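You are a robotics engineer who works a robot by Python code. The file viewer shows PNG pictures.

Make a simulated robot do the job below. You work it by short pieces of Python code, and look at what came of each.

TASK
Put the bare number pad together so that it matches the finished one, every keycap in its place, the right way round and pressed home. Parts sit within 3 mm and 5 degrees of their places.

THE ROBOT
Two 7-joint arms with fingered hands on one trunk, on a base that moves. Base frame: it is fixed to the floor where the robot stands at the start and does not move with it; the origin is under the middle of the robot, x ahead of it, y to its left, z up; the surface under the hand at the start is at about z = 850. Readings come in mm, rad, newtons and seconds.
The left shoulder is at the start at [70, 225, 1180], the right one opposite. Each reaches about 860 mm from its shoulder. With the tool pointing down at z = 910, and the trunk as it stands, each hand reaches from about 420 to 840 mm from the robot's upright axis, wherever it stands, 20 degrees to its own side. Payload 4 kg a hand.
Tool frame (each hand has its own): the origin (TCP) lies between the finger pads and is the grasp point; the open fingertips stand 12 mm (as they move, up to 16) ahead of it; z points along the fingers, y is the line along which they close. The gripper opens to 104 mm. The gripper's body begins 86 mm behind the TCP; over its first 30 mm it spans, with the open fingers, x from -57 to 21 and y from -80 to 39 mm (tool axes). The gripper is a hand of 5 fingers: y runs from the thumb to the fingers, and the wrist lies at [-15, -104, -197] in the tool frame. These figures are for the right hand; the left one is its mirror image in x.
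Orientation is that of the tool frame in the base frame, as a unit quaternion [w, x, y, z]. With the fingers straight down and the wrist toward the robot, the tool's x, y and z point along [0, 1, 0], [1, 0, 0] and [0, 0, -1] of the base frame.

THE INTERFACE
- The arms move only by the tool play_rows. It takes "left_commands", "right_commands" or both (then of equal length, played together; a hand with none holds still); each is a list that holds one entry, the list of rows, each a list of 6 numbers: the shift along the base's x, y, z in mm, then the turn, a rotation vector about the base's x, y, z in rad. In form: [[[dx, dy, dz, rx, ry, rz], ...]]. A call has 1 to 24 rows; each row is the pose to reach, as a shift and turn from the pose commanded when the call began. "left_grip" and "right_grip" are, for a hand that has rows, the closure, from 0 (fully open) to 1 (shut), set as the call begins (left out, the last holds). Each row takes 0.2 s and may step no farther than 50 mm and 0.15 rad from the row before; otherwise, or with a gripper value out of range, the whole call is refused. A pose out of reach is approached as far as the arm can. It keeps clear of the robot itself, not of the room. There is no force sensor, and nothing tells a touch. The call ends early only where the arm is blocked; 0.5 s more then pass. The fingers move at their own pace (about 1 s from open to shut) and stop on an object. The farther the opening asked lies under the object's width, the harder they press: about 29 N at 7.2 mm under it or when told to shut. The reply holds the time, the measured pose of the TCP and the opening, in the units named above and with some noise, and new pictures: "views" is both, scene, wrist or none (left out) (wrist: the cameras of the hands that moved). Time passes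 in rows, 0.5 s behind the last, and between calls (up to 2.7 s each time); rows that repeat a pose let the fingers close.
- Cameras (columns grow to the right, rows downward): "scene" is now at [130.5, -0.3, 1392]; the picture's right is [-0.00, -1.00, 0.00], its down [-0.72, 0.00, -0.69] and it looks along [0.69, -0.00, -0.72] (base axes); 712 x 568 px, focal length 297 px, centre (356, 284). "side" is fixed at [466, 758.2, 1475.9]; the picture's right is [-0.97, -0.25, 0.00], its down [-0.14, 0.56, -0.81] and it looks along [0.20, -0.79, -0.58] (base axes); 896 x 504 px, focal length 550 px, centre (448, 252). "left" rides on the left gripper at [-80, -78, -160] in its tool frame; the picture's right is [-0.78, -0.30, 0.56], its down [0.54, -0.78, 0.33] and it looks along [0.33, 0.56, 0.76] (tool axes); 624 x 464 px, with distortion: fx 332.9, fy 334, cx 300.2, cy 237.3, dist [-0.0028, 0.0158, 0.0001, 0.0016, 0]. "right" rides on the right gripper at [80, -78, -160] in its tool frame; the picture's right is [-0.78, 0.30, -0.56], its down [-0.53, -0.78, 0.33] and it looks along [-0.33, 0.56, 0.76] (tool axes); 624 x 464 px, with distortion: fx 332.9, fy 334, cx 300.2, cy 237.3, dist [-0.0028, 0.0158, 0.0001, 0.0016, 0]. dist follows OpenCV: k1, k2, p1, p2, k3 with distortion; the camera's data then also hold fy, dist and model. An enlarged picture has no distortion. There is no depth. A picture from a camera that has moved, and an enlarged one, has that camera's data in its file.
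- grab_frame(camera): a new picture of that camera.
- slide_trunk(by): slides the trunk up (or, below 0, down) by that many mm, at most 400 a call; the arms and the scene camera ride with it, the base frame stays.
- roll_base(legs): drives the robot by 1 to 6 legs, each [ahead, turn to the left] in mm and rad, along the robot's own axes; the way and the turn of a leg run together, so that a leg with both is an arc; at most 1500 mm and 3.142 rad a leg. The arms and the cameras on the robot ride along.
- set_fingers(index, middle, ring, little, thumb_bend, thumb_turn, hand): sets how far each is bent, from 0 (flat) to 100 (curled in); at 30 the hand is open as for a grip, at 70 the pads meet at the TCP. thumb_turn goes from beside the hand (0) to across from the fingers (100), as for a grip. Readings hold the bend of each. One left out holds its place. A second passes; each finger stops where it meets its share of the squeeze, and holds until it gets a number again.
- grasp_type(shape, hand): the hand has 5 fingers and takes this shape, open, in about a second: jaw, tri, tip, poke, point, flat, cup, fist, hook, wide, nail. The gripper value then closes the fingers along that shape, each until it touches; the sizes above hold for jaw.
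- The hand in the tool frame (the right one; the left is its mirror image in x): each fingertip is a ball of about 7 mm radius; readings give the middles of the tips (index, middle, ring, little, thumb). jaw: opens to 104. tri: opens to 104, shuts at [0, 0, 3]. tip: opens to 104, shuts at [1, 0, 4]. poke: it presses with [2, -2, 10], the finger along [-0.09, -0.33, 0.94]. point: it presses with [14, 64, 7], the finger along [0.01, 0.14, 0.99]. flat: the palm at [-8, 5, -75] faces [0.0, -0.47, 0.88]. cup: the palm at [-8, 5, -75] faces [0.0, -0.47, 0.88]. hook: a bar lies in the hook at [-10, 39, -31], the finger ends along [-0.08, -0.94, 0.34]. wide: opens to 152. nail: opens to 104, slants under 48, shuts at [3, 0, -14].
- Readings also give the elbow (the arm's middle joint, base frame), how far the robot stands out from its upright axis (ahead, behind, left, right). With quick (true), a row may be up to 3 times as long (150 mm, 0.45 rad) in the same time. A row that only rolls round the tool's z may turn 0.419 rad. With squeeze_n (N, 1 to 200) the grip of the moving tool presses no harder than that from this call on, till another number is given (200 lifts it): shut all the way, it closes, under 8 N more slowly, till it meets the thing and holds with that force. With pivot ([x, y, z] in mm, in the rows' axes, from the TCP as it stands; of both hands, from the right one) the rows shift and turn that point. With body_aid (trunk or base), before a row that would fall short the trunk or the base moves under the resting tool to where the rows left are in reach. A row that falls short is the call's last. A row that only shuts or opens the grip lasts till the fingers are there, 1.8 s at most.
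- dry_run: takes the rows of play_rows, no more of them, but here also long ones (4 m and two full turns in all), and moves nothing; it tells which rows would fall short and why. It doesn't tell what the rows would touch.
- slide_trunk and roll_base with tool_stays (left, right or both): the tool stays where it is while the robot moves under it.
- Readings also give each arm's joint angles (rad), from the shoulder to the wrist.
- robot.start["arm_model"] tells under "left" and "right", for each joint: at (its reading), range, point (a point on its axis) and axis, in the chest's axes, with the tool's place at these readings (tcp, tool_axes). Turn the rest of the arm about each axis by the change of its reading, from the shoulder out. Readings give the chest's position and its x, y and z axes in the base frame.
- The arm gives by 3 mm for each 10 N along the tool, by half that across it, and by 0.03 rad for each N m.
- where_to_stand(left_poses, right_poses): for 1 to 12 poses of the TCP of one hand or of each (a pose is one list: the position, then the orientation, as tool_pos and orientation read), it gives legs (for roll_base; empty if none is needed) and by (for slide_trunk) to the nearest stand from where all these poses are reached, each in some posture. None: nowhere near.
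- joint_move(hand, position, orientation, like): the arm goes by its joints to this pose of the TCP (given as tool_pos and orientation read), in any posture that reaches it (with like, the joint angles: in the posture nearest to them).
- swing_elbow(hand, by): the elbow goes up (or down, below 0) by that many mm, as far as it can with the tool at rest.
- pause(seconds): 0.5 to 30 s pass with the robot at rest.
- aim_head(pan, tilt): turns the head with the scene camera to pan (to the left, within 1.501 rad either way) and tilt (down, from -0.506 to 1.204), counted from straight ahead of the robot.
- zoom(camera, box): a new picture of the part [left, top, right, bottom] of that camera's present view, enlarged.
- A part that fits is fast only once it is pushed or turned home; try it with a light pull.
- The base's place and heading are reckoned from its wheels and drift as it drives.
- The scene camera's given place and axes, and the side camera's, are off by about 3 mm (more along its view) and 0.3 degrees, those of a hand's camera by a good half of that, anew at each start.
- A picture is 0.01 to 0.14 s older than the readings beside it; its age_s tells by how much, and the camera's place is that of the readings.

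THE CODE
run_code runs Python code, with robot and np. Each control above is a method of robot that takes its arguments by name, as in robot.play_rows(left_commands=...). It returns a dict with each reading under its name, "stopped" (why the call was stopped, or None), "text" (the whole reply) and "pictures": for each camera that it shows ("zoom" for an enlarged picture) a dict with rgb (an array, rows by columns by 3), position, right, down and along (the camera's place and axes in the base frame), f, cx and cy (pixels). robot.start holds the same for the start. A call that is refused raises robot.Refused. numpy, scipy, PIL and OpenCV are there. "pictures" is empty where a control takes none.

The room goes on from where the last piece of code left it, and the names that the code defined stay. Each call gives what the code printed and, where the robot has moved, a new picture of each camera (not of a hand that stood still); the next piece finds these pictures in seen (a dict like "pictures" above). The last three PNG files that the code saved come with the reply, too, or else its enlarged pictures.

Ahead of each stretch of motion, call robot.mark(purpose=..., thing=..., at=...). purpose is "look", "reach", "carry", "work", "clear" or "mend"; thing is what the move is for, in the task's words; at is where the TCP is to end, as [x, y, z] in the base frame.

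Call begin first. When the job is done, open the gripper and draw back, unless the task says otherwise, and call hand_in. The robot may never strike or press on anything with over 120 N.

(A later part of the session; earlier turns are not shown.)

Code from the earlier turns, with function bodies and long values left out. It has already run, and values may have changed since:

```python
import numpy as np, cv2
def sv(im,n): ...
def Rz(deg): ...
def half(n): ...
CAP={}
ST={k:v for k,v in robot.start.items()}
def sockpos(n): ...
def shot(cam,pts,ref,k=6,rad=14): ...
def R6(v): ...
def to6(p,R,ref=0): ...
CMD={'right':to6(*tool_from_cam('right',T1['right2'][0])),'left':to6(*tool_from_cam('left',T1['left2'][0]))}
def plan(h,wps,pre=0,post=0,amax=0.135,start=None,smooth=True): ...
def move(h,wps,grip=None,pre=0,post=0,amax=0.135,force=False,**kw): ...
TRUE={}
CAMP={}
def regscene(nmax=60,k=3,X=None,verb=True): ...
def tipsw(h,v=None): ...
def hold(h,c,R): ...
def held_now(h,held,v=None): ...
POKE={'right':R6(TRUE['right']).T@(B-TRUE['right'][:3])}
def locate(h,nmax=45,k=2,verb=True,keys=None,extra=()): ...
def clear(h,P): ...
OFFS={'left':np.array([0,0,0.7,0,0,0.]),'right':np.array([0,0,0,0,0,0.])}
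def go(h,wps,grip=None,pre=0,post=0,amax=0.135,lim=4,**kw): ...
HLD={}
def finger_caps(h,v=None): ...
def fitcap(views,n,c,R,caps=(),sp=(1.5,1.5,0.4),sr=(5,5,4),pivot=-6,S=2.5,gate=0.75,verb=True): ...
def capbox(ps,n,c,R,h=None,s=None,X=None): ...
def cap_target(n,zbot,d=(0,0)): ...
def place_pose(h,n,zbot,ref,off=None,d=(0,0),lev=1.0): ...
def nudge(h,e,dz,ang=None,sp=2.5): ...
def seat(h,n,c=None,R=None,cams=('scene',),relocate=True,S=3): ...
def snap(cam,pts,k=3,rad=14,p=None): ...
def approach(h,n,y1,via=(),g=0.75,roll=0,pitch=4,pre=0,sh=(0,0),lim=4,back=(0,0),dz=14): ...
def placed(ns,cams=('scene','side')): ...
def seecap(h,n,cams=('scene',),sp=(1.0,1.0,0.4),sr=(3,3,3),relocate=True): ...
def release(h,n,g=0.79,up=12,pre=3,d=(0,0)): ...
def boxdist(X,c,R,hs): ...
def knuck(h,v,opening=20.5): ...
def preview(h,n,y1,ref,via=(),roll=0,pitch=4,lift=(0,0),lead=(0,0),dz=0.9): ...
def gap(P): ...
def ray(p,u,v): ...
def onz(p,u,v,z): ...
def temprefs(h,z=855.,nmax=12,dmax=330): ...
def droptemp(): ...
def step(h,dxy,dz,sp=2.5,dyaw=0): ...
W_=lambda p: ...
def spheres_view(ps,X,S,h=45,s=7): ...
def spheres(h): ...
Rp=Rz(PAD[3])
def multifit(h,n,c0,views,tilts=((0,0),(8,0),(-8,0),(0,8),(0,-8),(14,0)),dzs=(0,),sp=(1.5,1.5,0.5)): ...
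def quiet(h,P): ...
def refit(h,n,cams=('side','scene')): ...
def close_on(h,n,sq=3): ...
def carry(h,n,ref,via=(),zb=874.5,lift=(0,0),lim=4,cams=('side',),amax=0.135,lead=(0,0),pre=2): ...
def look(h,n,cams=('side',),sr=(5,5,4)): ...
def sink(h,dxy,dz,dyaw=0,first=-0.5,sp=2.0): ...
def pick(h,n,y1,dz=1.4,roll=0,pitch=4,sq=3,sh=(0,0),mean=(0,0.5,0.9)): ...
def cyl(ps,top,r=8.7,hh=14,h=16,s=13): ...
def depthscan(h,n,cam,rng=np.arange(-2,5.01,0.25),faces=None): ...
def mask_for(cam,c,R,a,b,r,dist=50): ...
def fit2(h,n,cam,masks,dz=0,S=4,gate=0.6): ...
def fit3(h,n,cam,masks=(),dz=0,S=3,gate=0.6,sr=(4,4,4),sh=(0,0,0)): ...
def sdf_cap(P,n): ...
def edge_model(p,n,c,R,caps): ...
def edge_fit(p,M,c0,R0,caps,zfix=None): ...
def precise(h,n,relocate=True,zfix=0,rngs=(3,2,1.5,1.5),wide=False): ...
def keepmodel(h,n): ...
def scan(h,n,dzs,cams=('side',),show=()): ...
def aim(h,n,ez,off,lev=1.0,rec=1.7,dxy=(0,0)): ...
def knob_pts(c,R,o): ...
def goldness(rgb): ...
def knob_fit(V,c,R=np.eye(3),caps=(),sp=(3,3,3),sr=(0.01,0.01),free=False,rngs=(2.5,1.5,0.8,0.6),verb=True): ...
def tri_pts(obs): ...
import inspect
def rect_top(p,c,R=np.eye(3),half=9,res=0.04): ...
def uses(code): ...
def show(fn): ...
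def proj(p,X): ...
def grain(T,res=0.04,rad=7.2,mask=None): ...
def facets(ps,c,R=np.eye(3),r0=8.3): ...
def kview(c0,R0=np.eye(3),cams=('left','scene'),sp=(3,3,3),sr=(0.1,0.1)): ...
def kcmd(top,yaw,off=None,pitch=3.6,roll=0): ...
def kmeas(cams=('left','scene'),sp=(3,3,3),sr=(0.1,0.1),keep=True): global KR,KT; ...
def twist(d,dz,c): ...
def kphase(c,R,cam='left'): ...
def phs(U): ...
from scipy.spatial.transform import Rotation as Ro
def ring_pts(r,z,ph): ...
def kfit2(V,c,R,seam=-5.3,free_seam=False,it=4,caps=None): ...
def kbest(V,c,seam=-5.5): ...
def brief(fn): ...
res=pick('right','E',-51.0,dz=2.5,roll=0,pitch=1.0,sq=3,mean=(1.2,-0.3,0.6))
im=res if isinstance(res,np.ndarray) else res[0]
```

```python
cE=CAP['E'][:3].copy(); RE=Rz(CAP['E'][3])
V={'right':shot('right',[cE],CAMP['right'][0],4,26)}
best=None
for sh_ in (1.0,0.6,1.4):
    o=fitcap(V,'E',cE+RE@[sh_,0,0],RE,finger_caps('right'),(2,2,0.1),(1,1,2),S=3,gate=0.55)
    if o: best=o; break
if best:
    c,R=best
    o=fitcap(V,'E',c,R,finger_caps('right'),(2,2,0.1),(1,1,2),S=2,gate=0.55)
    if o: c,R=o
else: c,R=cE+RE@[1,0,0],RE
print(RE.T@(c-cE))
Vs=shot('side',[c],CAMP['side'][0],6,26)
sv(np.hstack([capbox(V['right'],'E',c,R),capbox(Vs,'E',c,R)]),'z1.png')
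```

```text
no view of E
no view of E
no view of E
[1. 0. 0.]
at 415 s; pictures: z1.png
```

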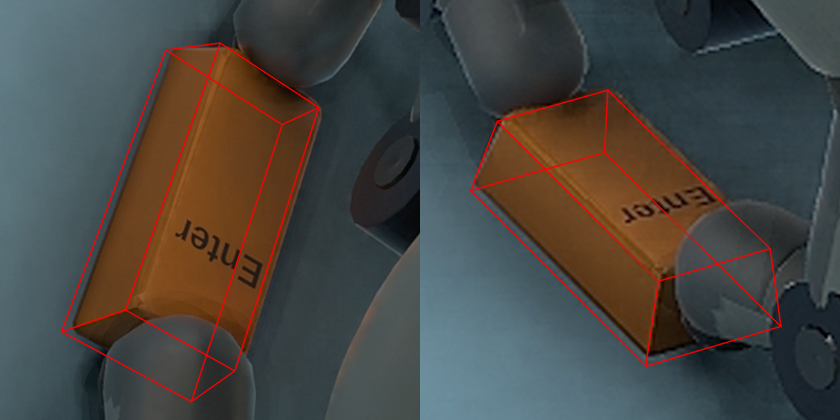

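```python
brief(fitcapE); print(half('E'))
V={'right':shot('right',[c],CAMP['right'][0],3,26),'side':Vs}
print([len(v) for v in V.values()])
for eo in (('side',),('right','side')):
    try:
        o=fitcapE(V,'E',c,R,finger_caps('right'),eo,(2,2,1.5),(5,5,4),S=3,gate=0.4)
        print(o)
    except Exception as e: print('err',e)
```

```text
fitcapE (views, n, c, R, caps=(), eo=(), sp=(1.5, 1.5, 0.4), sr=(5, 5, 4), pivot=-6, S=2.5, gate=0.75, verb=True)
half n CALL UNPACK_SEQUENCE =hx, hy; np array c float CALL c0 R copy CALL R0 np array 0 0 pivot BUILD_LIST CALL pv_ TPL n BINARY_SUBSCR =tp; 6.25 hx + np arange tp shape 0 BINARY_SUBSCR CALL 0.5 + 8 / - =us; 6.25 hy + np arange tp shape 1 BINARY_SUBSCR CALL 0.5 + 8 / - =vs; np stack np broadcast_arrays us None None BUILD_SLICE None BUILD_TUPLE BINARY_SUBSCR vs None None None BUILD_SLICE BUILD_TUPLE BINARY_SUBSCR 0.0 CALL -1 CALL =LP; R0 c0 pv_ BUILD_TUPLE <code object pose at 0x7f8e1fc179b0, file "<string>", line 5> MAKE_FUNCTION closure pose BUILD_LIST use np zeros 6 CALL =x; views items CALL GET_ITER EXTENDED_ARG to L7 UNPACK_SEQUENCE =k; =ps; len ps CALL TO_BOOL to L2 to L1 best_pic ps c0 CALL =p; p 'position' BINARY_SUBSCR =o; occluded o LP reshape -1 3 CALL R0 T @ c0 + caps CALL reshape tp shape CALL UNARY_INVERT =mk; k eo CONTAINS_OP to L3 p 'f' BINARY_SUBSCR np linalg norm c0 o - CALL / =ppm; use append dict k p o None 0 cv2 GaussianBlur p 'rgb' BINARY_SUBSCR astype np float32 CALL (0, 0) max 0.8 ppm 0.12 * CALL CALL ppm ('k', 'p', 'o', 'Y', 'sc', 'col', 'ppm') CALL_KW CALL POP_TOP EXTENDED_ARG to L1 mk mean CALL 0.25 bool(<) to L4 tp mk BINARY_SUBSCR std CALL 4 bool(<) to L5 EXTENDED_ARG to L1 cv2 GaussianBlur gray patch p c0 R0 6.25 hx + S + 6.25 hy + S + CALL CALL (0, 0) 1.0 CALL =g; np nan_to_num cv2 matchTemplate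 g tp cv2 TM_CCOEFF_NORMED mk astype np float32 CALL ('mask',) CALL_KW 0 0 0 ('nan', 'posinf', 'neginf') CALL_KW =r_; peak r_ CALL UNPACK_SEQUENCE =i; =j; =sc; sc gate bool(<) to L6 EXTENDED_ARG to L1 c0 R0 None None BUILD_SLICE 0 BUILD_TUPLE BINARY_SUBSCR S i 8 / - * + R0 None None BUILD_SLICE 1 BUILD_TUPLE BINARY_SUBSCR S j 8 / - * + =Y; p 'f' BINARY_SUBSCR np linalg norm c0 o - CALL / =ppm; use append dict k p o Y sc cv2 GaussianBlur gray p 'rgb' BINARY_SUBSCR astype np uint8 CALL CALL (0, 0) max 0.5 ppm 0.13 * CALL CALL cv2 GaussianBlur p 'rgb' BINARY_SUBSCR astype np float32 CALL (0, 0) max 0.6 ppm 0.08 * CALL CALL ppm ('k', 'p', 'o', 'Y', 'sc', 'g', 'col', 'ppm') CALL_KW CALL POP_TOP EXTENDED_ARG to L1 END_FOR POP_TOP use TO_BOOL to L8 print 'no view of' n CALL POP_TOP None np array BUILD_LIST sp LIST_EXTEND sr LIST_EXTEND float CALL sig least_squares pose sig use BUILD_TUPLE <code object <lambda> at 0x7f8e1f0c0230, file "<string>", line 20> MAKE_FUNCTION closure x CALL x =x; enumerate (1.3, 0.9, 0.6, 0.5) CALL GET_ITER EXTENDED_ARG to L16 UNPACK_SEQUENCE =it; =rng; pose x CALL UNPACK_SEQUENCE =c, R; use GET_ITER EXTENDED_ARG to L15 =u; u 'p' BINARY_SUBSCR =p; LP None None 2 BUILD_SLICE None None 2 BUILD_SLICE BUILD_TUPLE BINARY_SUBSCR reshape -1 3 CALL =L; u 'Y' BINARY_SUBSCR to L11 occluded u 'o' BINARY_SUBSCR L R T @ c + caps CALL UNARY_INVERT to L12 np ones len L CALL bool CALL =m; L m BINARY_SUBSCR u 'L' STORE_SUBSCR tp None None 2 BUILD_SLICE None None 2 BUILD_SLICE BUILD_TUPLE BINARY_SUBSCR ravel CALL m BINARY_SUBSCR =t_; t_ t_ mean CALL - t_ std CALL / u 't' STORE_SUBSCR np linalg qr np c_ np ones m sum CALL CALL u 'L' BINARY_SUBSCR None None BUILD_SLICE None 2 BUILD_SLICE BUILD_TUPLE BINARY_SUBSCR BUILD_TUPLE BINARY_SUBSCR CALL 0 BINARY_SUBSCR u 'A' STORE_SUBSCR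 u 't' BINARY_SUBSCR u 'A' BINARY_SUBSCR u 'A' BINARY_SUBSCR T u 't' BINARY_SUBSCR @ @ - u 't' STORE_SUBSCR u 't' COPY COPY BINARY_SUBSCR u 't' BINARY_SUBSCR std CALL /= SWAP SWAP STORE_SUBSCR cap_edges n, c R u 'o' BINARY_SUBSCR CALL UNPACK_SEQUENCE =P; =Dn; =W; P R T @ c + =Pw; occluded u 'o' BINARY_SUBSCR Pw caps CALL UNARY_INVERT =m; P m BINARY_SUBSCR Dn m BINARY_SUBSCR W m BINARY_SUBSCR Pw m BINARY_SUBSCR BUILD_TUPLE UNPACK_SEQUENCE =P; =Dn; =W; =Pw; proj p Pw CALL =uv; proj p Pw Dn R T @ + CALL uv - =d; np c_ d None None BUILD_SLICE 1 BUILD_TUPLE BINARY_SUBSCR UNARY_NEGATIVE d None None BUILD_SLICE 0 BUILD_TUPLE BINARY_SUBSCR BUILD_TUPLE BINARY_SUBSCR np linalg norm d 1 ('axis',) CALL_KW None None BUILD_SLICE None BUILD_TUPLE BINARY_SUBSCR / =nn; np arange rng UNARY_NEGATIVE rng 1e-06 + 0.05 CALL =ss; uv None None BUILD_SLICE None BUILD_TUPLE BINARY_SUBSCR nn None None BUILD_SLICE None BUILD_TUPLE BINARY_SUBSCR ss u 'ppm' BINARY_SUBSCR * None None None BUILD_SLICE None BUILD_TUPLE BINARY_SUBSCR * + =Q; np stack range 3 CALL GET_ITER ch SWAP BUILD_LIST SWAP GET_ITER to L14 =ch; map_coordinates u 'col' BINARY_SUBSCR Ellipsis ch BUILD_TUPLE BINARY_SUBSCR Q (Ellipsis, 1) BINARY_SUBSCR Q (Ellipsis, 0) BINARY_SUBSCR BUILD_LIST 1 'nearest' ('order', 'mode') CALL_KW LIST_APPEND to L13 END_FOR POP_TOP SWAP =ch; -1 CALL =pr; np linalg norm np gradient pr 1 ('axis',) CALL_KW 2 ('axis',) CALL_KW =gr; gr np exp -0.5 ss rng / 2 ** * CALL * argmax 1 CALL =j; j 0 > j len ss CALL 1 - < & gr max 1 CALL 1.0 > & =ok; P ok BINARY_SUBSCR Q np arange len j CALL CALL j BUILD_TUPLE BINARY_SUBSCR ok BINARY_SUBSCR nn ok BINARY_SUBSCR W ok BINARY_SUBSCR BUILD_TUPLE u 'e' STORE_SUBSCR EXTENDED_ARG to L10 END_FOR POP_TOP pose sig use BUILD_TUPLE <code object f at 0x55bd43bcfdf0, file "<string>",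 line 32> MAKE_FUNCTION closure =f; least_squares f x None sig 'lm' 200 ('diff_step', 'x_scale', 'method', 'max_nfev') CALL_KW x =x; EXTENDED_ARG to L9 END_FOR POP_TOP pose x CALL UNPACK_SEQUENCE =c, R; verb TO_BOOL to L19 print 'fit' n 'd' x 'views' use GET_ITER u SWAP BUILD_LIST SWAP GET_ITER to L18 =u; u 'k' BINARY_SUBSCR round float u 'sc' BINARY_SUBSCR CALL 2 CALL len u 'e' BINARY_SUBSCR 0 BINARY_SUBSCR CALL int np abs proj u 'p' BINARY_SUBSCR u 'e' BINARY_SUBSCR 0 BINARY_SUBSCR R T @ c + CALL u 'e' BINARY_SUBSCR 1 BINARY_SUBSCR - u 'e' BINARY_SUBSCR 2 BINARY_SUBSCR * sum 1 CALL u 'ppm' BINARY_SUBSCR / CALL 0.2 < sum CALL CALL BUILD_TUPLE LIST_APPEND to L17 END_FOR POP_TOP SWAP =u; CALL POP_TOP c, R BUILD_TUPLE RETURN_VALUE SWAP POP_TOP SWAP =ch; RERAISE SWAP POP_TOP SWAP =u; RERAISE
(9.5, 0.0)
[1, 1]
fit E d [-0.35  0.53  0.54  0.09 -0.26 -0.05] views [('right', 0.46, 78, 76), ('side', 0.0, 77, 75)]
(array([ 518.11, -138.19,  859.31]), array([[-0.63, -0.78,  0.  ],
       [ 0.78, -0.63, -0.  ],
       [ 0.  ,  0.  ,  1.  ]]))
fit E d [-0.42  0.61  0.42 -1.14 -0.48 -0.14] views [('right', 0.0, 77, 76), ('side', 0.0, 77, 76)]
(array([ 518.  , -138.4 ,  859.18]), array([[-0.63, -0.78, -0.01],
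       [ 0.78, -0.63, -0.02],
       [ 0.01, -0.02,  1.  ]]))
at 418 s; pictures: 2767_zoom.png
```

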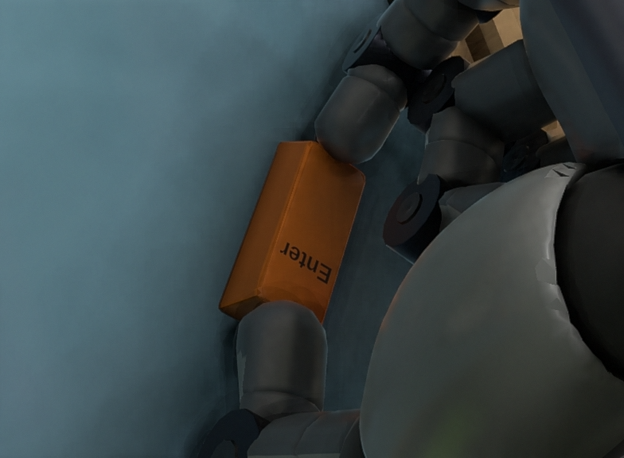

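```python
c,R=o
c=c+[0.05,0.1,0.05]
HLD['right']=hold('right',c,R); print(HLD['right'][0]); keepmodel('right','E')
def seeE(cams=('side',),sp=(2,2,2),sr=(4,4,4),reloc=True):
    if reloc:
        locate('right',verb=False)
        if 'scene' in cams: regscene(30,verb=False)
    c,R=held_now('right',HLD['right'])
    V={'right':shot('right',[c],CAMP['right'][0],3,26)}
    for k in cams: V[k]=shot(k,[c],CAMP[k][0],6,26)
    for it in range(2):
        o=fitcapE(V,'E',c,R,finger_caps('right'),tuple(V),sp,sr,verb=it==1)
        if o: c,R=o
    HLD['right']=hold('right',c,R)
    e=Rp.T@(c+R@[0,0,-11]-sockpos('E')); ang=np.degrees(Ro.from_matrix(Rp.T@R).as_rotvec())
    print('stem',e,'ang',ang,'held',HLD['right'][0],'balls',[Rp.T@(t-sockpos('E')) for t in tipsw('right')],'off',(TRUE['right']-CMD['right'])[:3])
    sv(np.hstack([capbox(V[k],'E',c,R) for k in V if len(V[k])]),'z1.png')
    return e,ang
h='right'
w=place_pose(h,'E',875.0,-186,OFFS[h]); s=CMD[h].copy()
wps=[(s+[0,0,10,0,0,0],5),(s+[0,0,32,0,0,0],24),(np.array([530,-125,900,-70,1.5,0.]),40),(w+[0,0,22,0,0,0],40),(w+[0,0,6,0,0,0],16),(w,4)]
P=plan(h,wps); q=quiet(h,P); print(w,len(P),q,clear(h,P))
if q=='ok':
    robot.mark(purpose='carry',thing='keycap Enter',at=[float(w[0]),float(w[1]),float(w[2]-7)])
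    go(h,wps)
    seeE(('side','scene'))
```

```text
[  1.5   -0.75 -12.65]
model 650 112
[ 547.95  -17.26  873.41 -185.63    1.88   -0.91] 24 ok {'poster': (126, 'wrist', 23), 'wall': (250, 'wrist', 23), 'table': (-17, 'tknuck', 0)}
right n 24 cmd [ 547.95  -17.26  873.41 -185.63    1.88   -0.91] read-cmd [ 0.35 -0.04  0.59 -0.02  0.21 -0.37] w 28.6 tips [2.2, 20.9, -13.2] [1.8, -24.3, -13.3] chest z 1086.3
right true [ 550.06  -17.72  873.31 -185.82    1.99   -1.12] true-cmd [ 2.11 -0.45 -0.1  -0.18  0.1  -0.21]
fit E d [-0.02  0.03 -0.05  0.44  0.01 -0.05] views [('right', 0.0, 78, 76), ('side', 0.0, 61, 55), ('scene', 0.0, 27, 15)]
stem [0.12 0.68 2.18] ang [ 0.91 -0.55  0.02] held [  0.93  -0.18 -11.18] balls [array([-20.98,  -0.9 ,  15.9 ]), array([24.2 , -0.3 , 14.44])] off [ 2.11 -0.45 -0.1 ]
at 436 s; pictures: scene, right, side, z1.png
```

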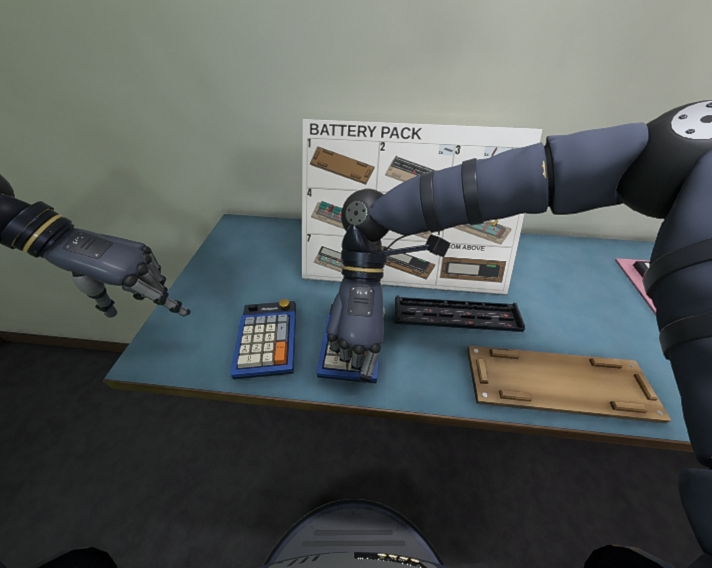

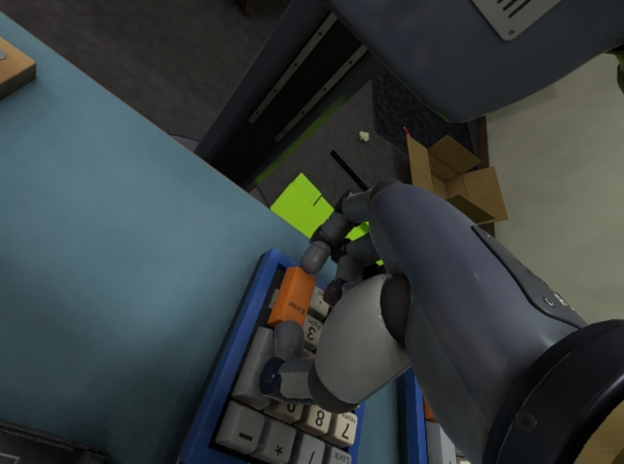

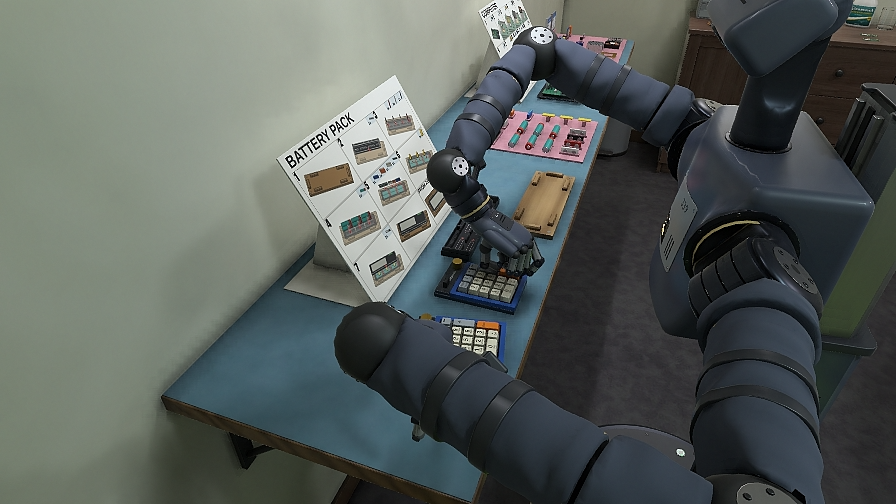

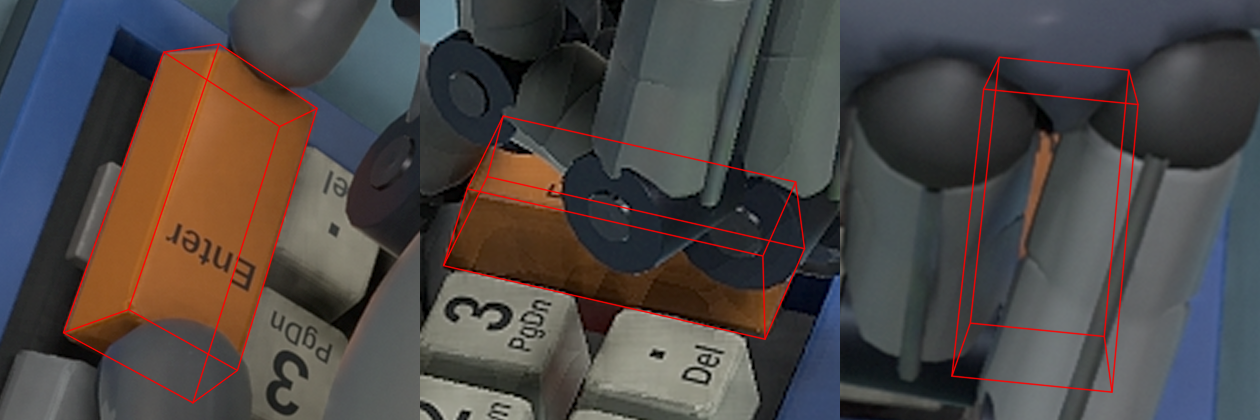

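```python
e,ang=seeE(('side',),reloc=False)
def aimE(ez,tilt,off,dxy=(0,0)):
    h='right'; c,R=held_now(h,HLD[h]); v=TRUE[h]
    tip=c+R@[0,0,-9.3]
    Q=Rp@Ro.from_rotvec([0,np.radians(tilt),0]).as_matrix()@R.T
    X=sockpos('E')+Rp@[dxy[0],dxy[1],0]+[0,0,ez+1.7]
    return to6(X+Q@(v[:3]-tip),Q@R6(v),v[3])-np.r_[off,(TRUE[h]-CMD[h])[3:]]
w=aimE(-0.6,-4.5,(1.8,-0.45,0.4)); print(w,CMD['right'])
P=plan('right',[(w,2.5),(w-[0,0,3,0,0,0],2)]); q=quiet('right',P); print(len(P),q)
if q=='ok':
    move('right',[(w,2.5)])
    e,ang=seeE(('side',))
```

```text
fit E d [-0.01  0.01 -0.02  0.27 -0.02 -0.02] views [('right', 0.0, 78, 75), ('side', 0.0, 59, 55)]
stem [0.1  0.85 2.08] ang [ 2.28 -0.59  0.01] held [  1.02  -0.15 -11.07] balls [array([-20.98,  -0.9 ,  15.9 ]), array([24.2 , -0.3 , 14.44])] off [ 2.11 -0.45 -0.1 ]
[ 548.21  -18.12  870.16 -185.74   -2.02    1.38] [ 547.95  -17.26  873.41 -185.63    1.88   -0.91]
4 ok
right n 2 cmd [ 548.21  -18.12  870.16 -185.74   -2.02    1.38] read-cmd [ 0.89 -0.58  1.74  0.24  0.25 -0.09] w 28.6 tips [2.2, 20.9, -13.2] [1.8, -24.3, -13.3] chest z 1086.3
right true [ 550.89  -19.48  871.23 -185.84   -1.88    1.41] true-cmd [ 2.68 -1.36  1.07 -0.1   0.13  0.03]
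fit E d [ 0.38 -0.02  0.03 -0.48  0.11  0.06] views [('right', 0.0, 77, 74), ('side', 0.0, 43, 33)]
stem [ 1.54 -1.1   0.76] ang [ 0.54 -1.52  1.19] held [  1.48  -1.17 -11.74] balls [array([-20.85,  -1.99,  12.5 ]), array([24.32, -1.39, 14.08])] off [ 2.68 -1.36  1.07]
at 448 s; pictures: scene, right, side, z1.png
```

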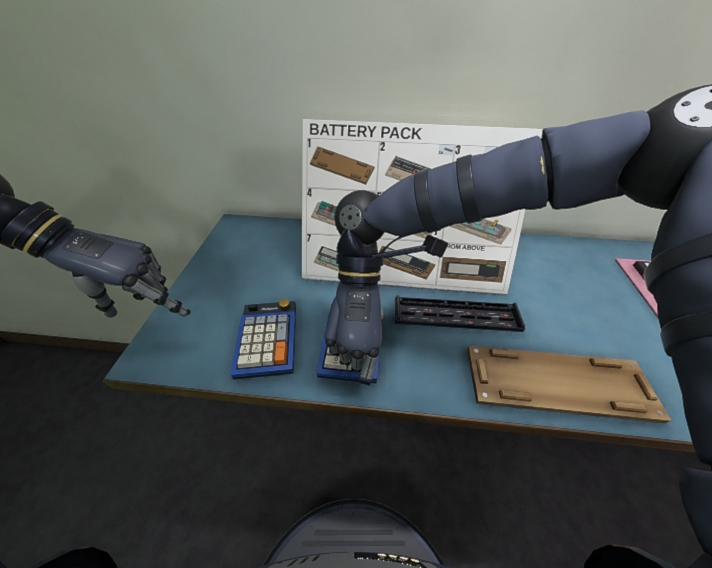

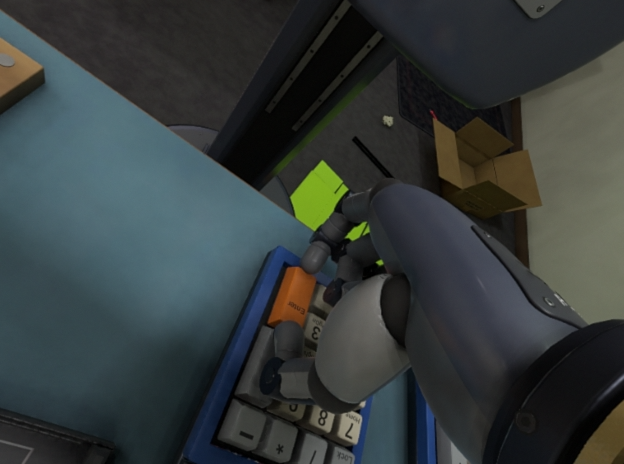

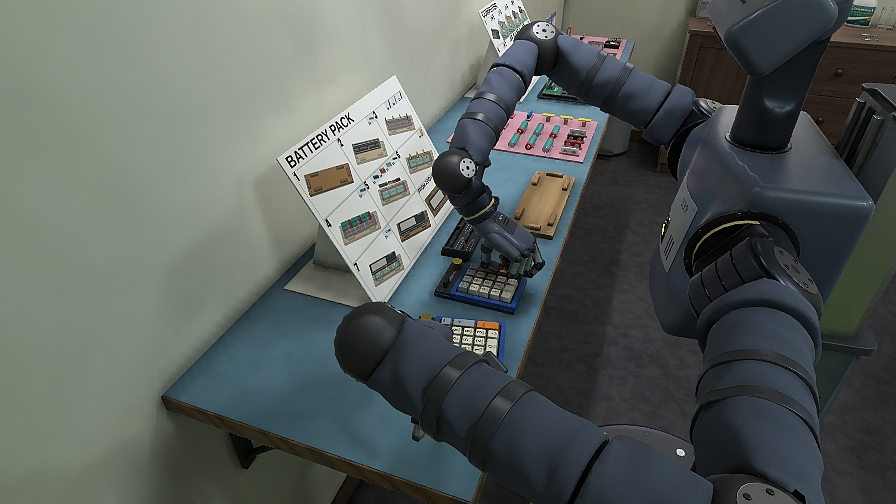

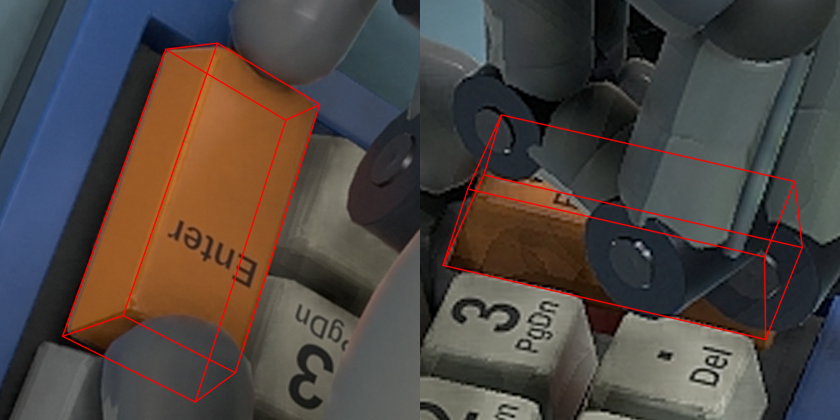

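```python
v0=np.array([550.06,-17.72,873.31,-185.82,1.99,-1.12])
R0=R6(v0).T@Rp@Ro.from_rotvec(np.radians([1.5,-0.57,0.0])).as_matrix()
H0=(np.array([0.97,-0.17,-11.12]),R0)
c,R=held_now('right',H0)
print('rigid',Rp.T@(c+R@[0,0,-11]-sockpos('E')),np.degrees(Ro.from_matrix(Rp.T@R).as_rotvec()))
V={'right':shot('right',[c],CAMP['right'][0],3,26),'side':shot('side',[c],CAMP['side'][0],6,26)}
ims=[capbox(V[k],'E',c,R) for k in V]
o=fitcapE({'right':V['right']},'E',c,R,finger_caps('right'),('right',),(1,1,0.15),(3,3,3))
c1,R1=o
print('hand only',Rp.T@(c1+R1@[0,0,-11]-sockpos('E')),np.degrees(Ro.from_matrix(Rp.T@R1).as_rotvec()),hold('right',c1,R1)[0])
sv(np.vstack([np.hstack(ims),np.hstack([capbox(V[k],'E',c1,R1) for k in V])]),'z1.png')
for k in finger_caps('right'):
    print([np.round(Rp.T@(np.array(x)-sockpos('E')),1) if np.size(x)==3 else x for x in k])
print(ST['right_fingertips'])
```

```text
rigid [ 1.12 -0.91  0.12] [-1.02 -4.45  0.05]
fit E d [ 0.25 -0.05  0.   -0.18  1.19  0.43] views [('right', 0.0, 77, 77)]
hand only [ 1.27 -0.98  0.14] [-1.21 -3.26  0.46] [  1.    -0.54 -11.14]
[array([-20.9,  -2. ,  12.5]), array([-38.1,  -1.9,  19.4]), 7.5]
[array([24.3, -1.4, 14.1]), array([43.1, -1.1, 22.2]), 8.7]
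[[2.2, 20.9, -13.2], [-8.2, -4.6, -52.5], [-24.8, -6.0, -61.5], [-36.3, -6.7, -66.8], [1.8, -24.3, -13.3]]
at 452 s; pictures: z1.png
```

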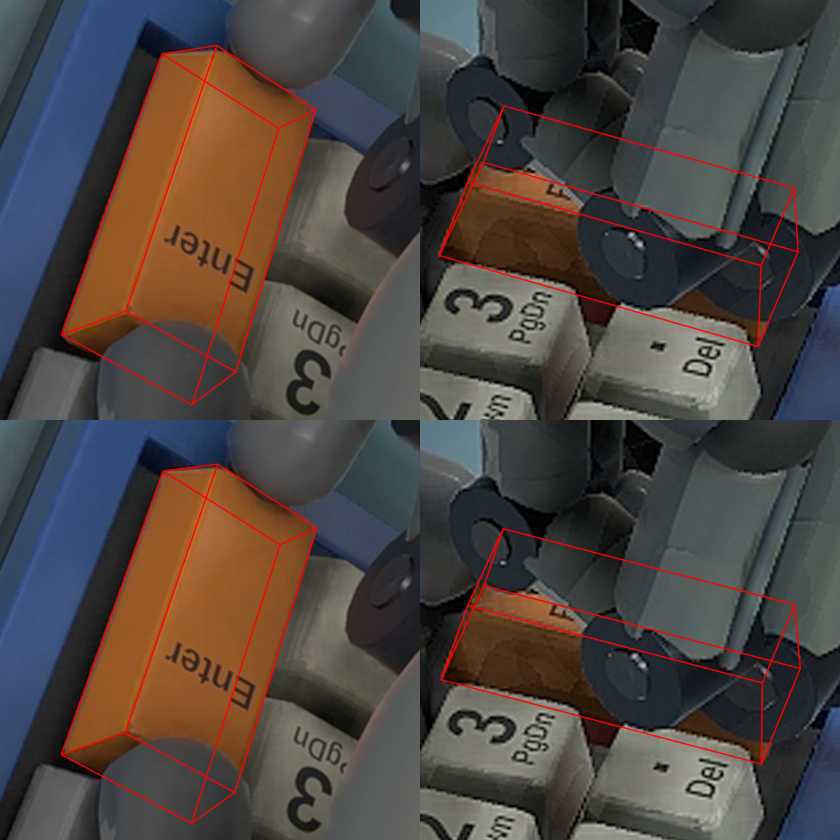

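```python
HLD['right']=hold('right',c1,R1)
def seeE1():
    locate('right',verb=False)
    c,R=held_now('right',HLD['right'])
    V={'right':shot('right',[c],CAMP['right'][0],3,26),'side':shot('side',[c],CAMP['side'][0],6,26)}
    print('rigid',Rp.T@(c+R@[0,0,-9.3]-sockpos('E'))-[0,0,1.7],np.degrees(Ro.from_matrix(Rp.T@R).as_rotvec()))
    c1,R1=fitcapE({'right':V['right']},'E',c,R,finger_caps('right'),('right',),(1,1,0.15),(3,3,3))
    e=Rp.T@(c1+R1@[0,0,-9.3]-sockpos('E'))-[0,0,1.7]; ang=np.degrees(Ro.from_matrix(Rp.T@R1).as_rotvec())
    print('stem',e,ang,'held',hold('right',c1,R1)[0],'balls',[Rp.T@(t-sockpos('E')) for t in tipsw('right')],'off',(TRUE['right']-CMD['right'])[:3])
    sv(np.hstack([capbox(V[k],'E',c1,R1) for k in V]),'z1.png')
    return e,ang,c1,R1
step('right',(-1.0,0.85),-1.1)
e,ang,c1,R1=seeE1()
```

```text
right n 1 cmd [ 547.31  -17.17  869.06 -185.74   -2.02    1.38] read-cmd [-0.81 -0.13  1.34  0.24  0.18 -0.17] w 28.6 tips [2.2, 20.9, -13.2] [1.8, -24.3, -13.3] chest z 1086.3
right true [ 549.04  -18.36  870.11 -185.85   -1.91    1.43] true-cmd [ 1.73 -1.19  1.05 -0.11  0.11  0.05]
rigid [-0.8  -0.02 -0.98] [-1.23 -3.29  0.45]
fit E d [-0.2   0.01  0.   -0.26 -0.76 -0.28] views [('right', 0.0, 77, 76)]
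stem [-0.95 -0.02 -0.99] [-1.49 -4.05  0.17] held [  0.96  -0.27 -11.13] balls [array([-22.83,  -1.06,  11.38]), array([22.34, -0.47, 12.98])] off [ 1.73 -1.19  1.05]
at 459 s; pictures: scene, side, z1.png
```

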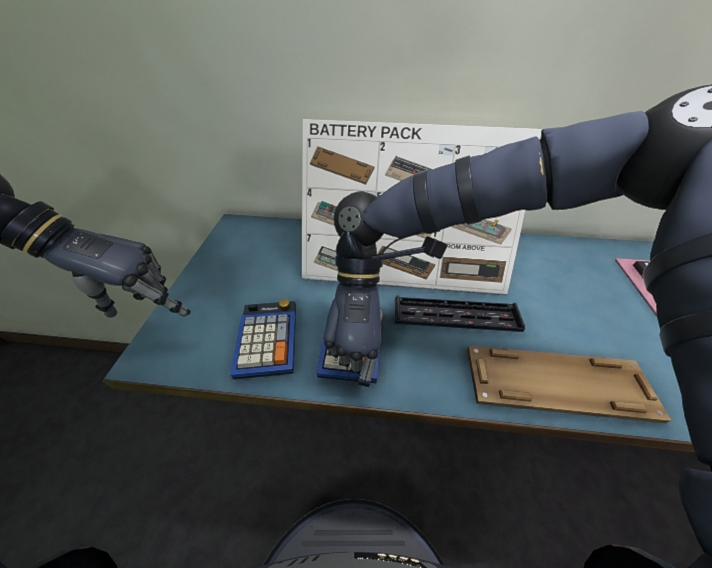

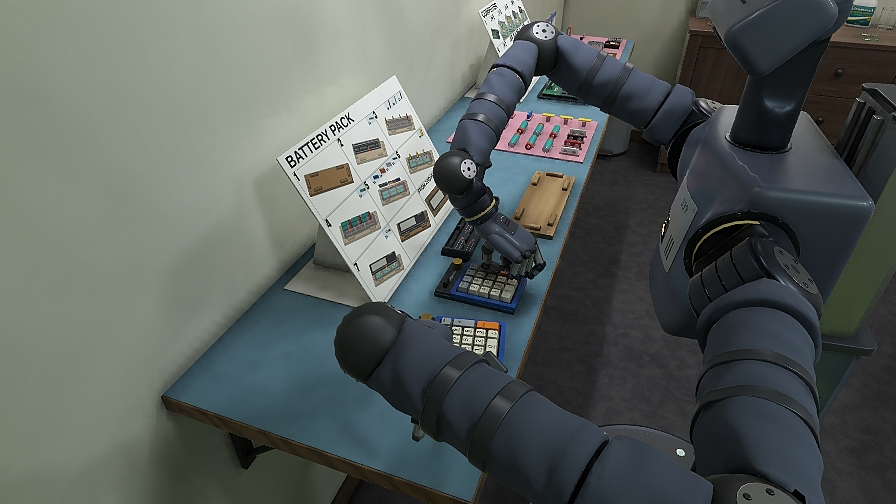

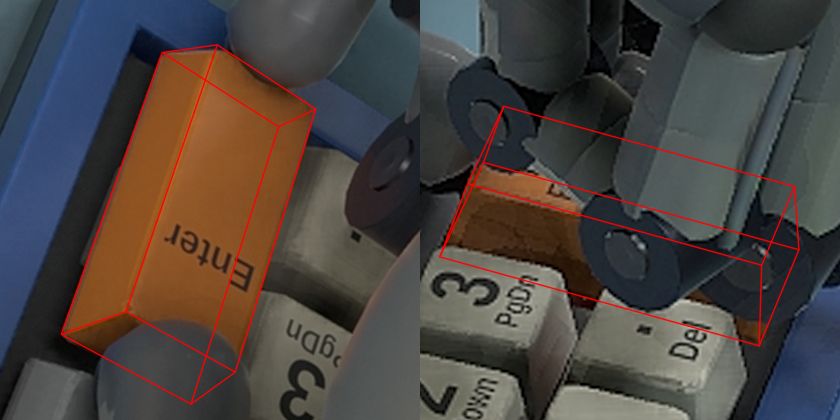

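```python
HLD['right']=hold('right',c1,R1)
step('right',(0.8,0.0),-0.5)
e,ang,c1,R1=seeE1()
```

```text
right n 1 cmd [ 548.1   -17.26  868.56 -185.74   -2.02    1.38] read-cmd [-0.5  -0.64  2.04  0.24  0.18 -0.17] w 28.6 tips [2.2, 20.9, -13.2] [1.8, -24.3, -13.3] chest z 1086.3
right true [ 550.15  -18.21  870.01 -185.82   -1.87    1.45] true-cmd [ 2.05 -0.96  1.45 -0.09  0.15  0.07]
rigid [ 0.14  0.24 -1.09] [-1.5 -4.   0.2]
fit E d [ 0.01  0.   -0.   -0.07 -0.06 -0.04] views [('right', 0.0, 77, 77)]
stem [ 0.16  0.24 -1.09] [-1.58 -4.07  0.16] held [  0.95  -0.27 -11.13] balls [array([-21.73,  -0.8 ,  11.29]), array([23.44, -0.19, 12.85])] off [ 2.05 -0.96  1.45]
at 467 s; pictures: scene, side, z1.png
```

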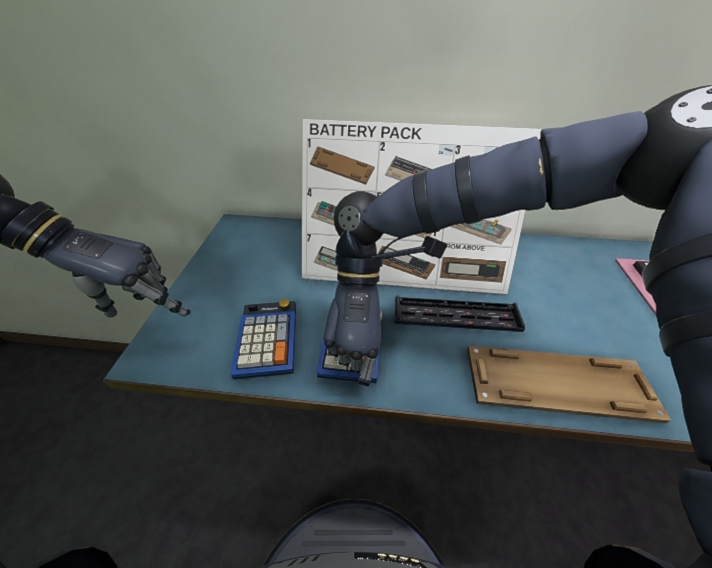

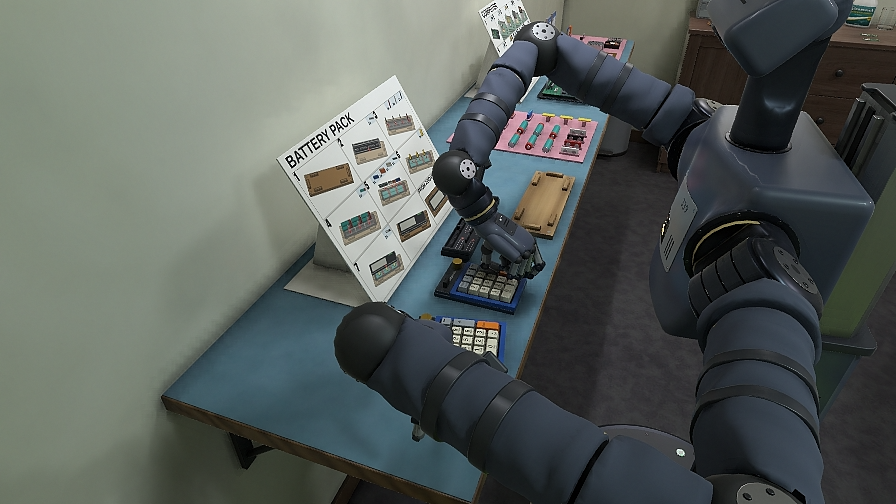

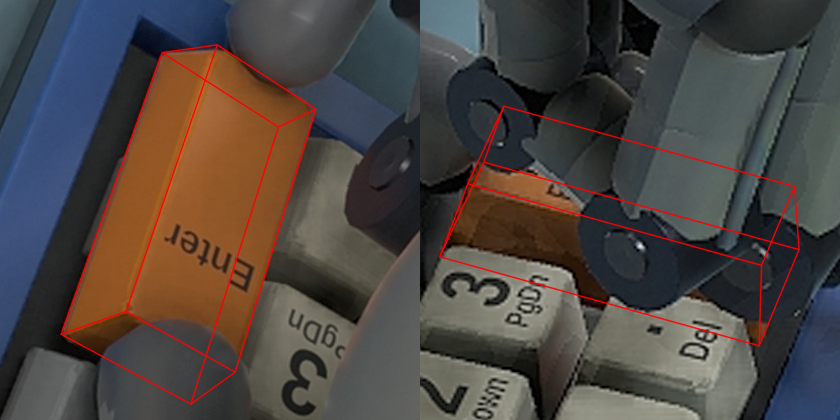

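```python
HLD['right']=hold('right',c1,R1)
step('right',(-0.1,-0.15),-2.2,sp=1.2)
e,ang,c1,R1=seeE1()
```

```text
right n 2 cmd [ 547.99  -17.39  866.36 -185.74   -2.02    1.38] read-cmd [ 0.11 -1.41  1.14  0.24  0.18 -0.17] w 28.6 tips [2.2, 20.9, -13.2] [0.9, -24.7, -14.0] chest z 1086.4
right true [ 549.69  -18.81  867.7  -185.81   -1.94    1.38] true-cmd [ 1.7  -1.42  1.34 -0.07  0.08 -0.  ]
rigid [-0.24 -0.41 -3.41] [-1.5  -4.14  0.17]
fit E d [ 0.13  0.06 -0.01  0.34 -0.2   0.13] views [('right', 0.0, 77, 76)]
stem [-0.1  -0.32 -3.41] [-1.17 -4.34  0.31] held [  0.92  -0.38 -11.12] balls [array([-22.14,  -1.47,   8.95]), array([23.4 ,  0.07, 11.26])] off [ 1.7  -1.42  1.34]
at 475 s; pictures: scene, side, z1.png
```

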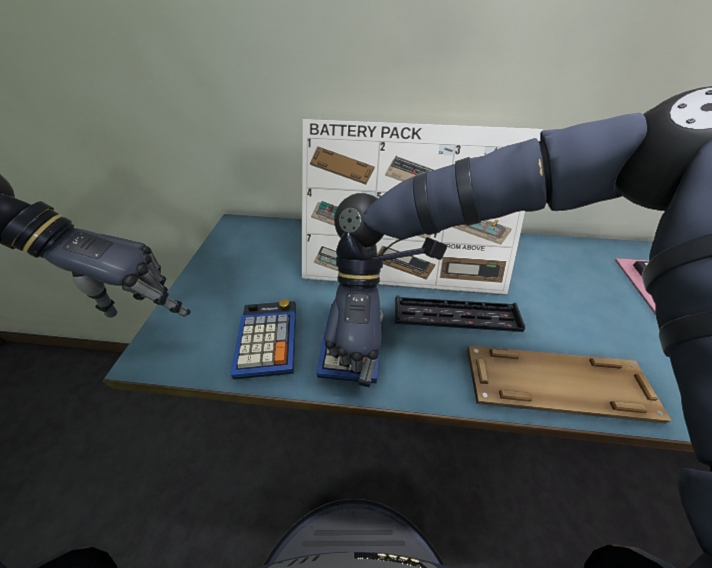

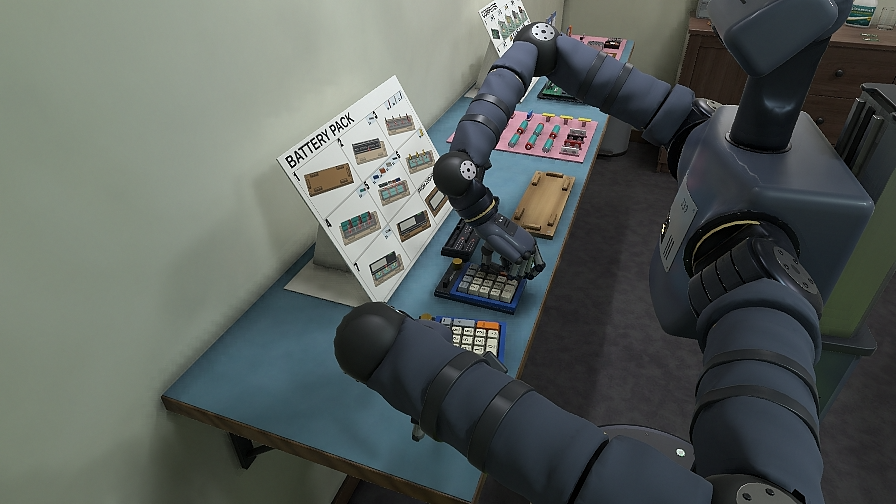

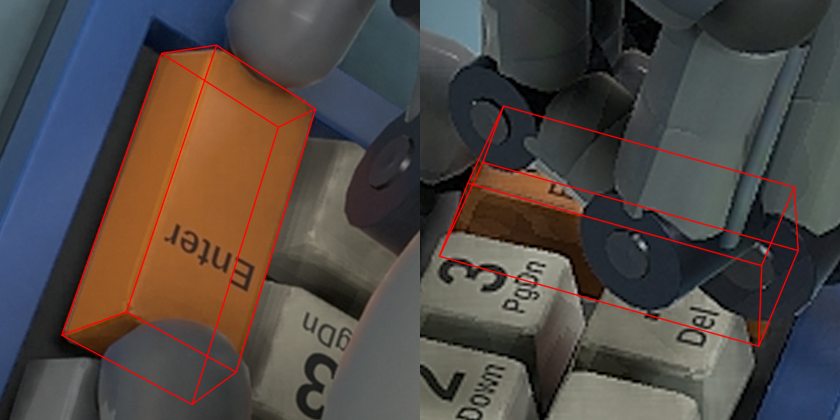

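```python
r=release('right','E',0.6)
locate('right',verb=False)
c=cap_target('E',865.5)
V={'right':shot('right',[c],CAMP['right'][0],3,26),'side':shot('side',[c],CAMP['side'][0],6,26)}
c1,R1=fitcapE({'right':V['right']},'E',c,Rp,finger_caps('right'),('right',),(0.3,0.3,2),(3,3,3))
print(Rp.T@(c1-c),np.degrees(Ro.from_matrix(Rp.T@R1).as_rotvec()))
sv(np.hstack([capbox(V[k],'E',c1,R1) for k in V]),'z1.png')
print(POKE,TRUE['right'],CMD['right'])
```

```text
right n 5 cmd [ 547.99  -17.39  878.36 -185.74   -2.02    1.38] read-cmd [-1.59  0.89  2.74  0.24  0.18 -0.17] w 42.5 tips [0.8, 28.7, -14.7] [1.1, -28.6, -16.1] chest z 1086.3
right true [ 549.69  -17.5   879.82 -185.76   -1.96    1.32] true-cmd [ 1.7  -0.1   1.47 -0.02  0.06 -0.06]
fit E d [-0.19 -0.14  0.14  0.21  0.4   0.36] views [('right', 0.0, 94, 91)]
[-0.15 -0.16  0.14] [0.21 0.4  0.36]
{'right': array([ 2.57, -0.46,  3.15])} [ 549.69  -17.5   879.82 -185.76   -1.96    1.32] [ 547.99  -17.39  878.36 -185.74   -2.02    1.38]
at 483 s; pictures: scene, right, side, z1.png
```

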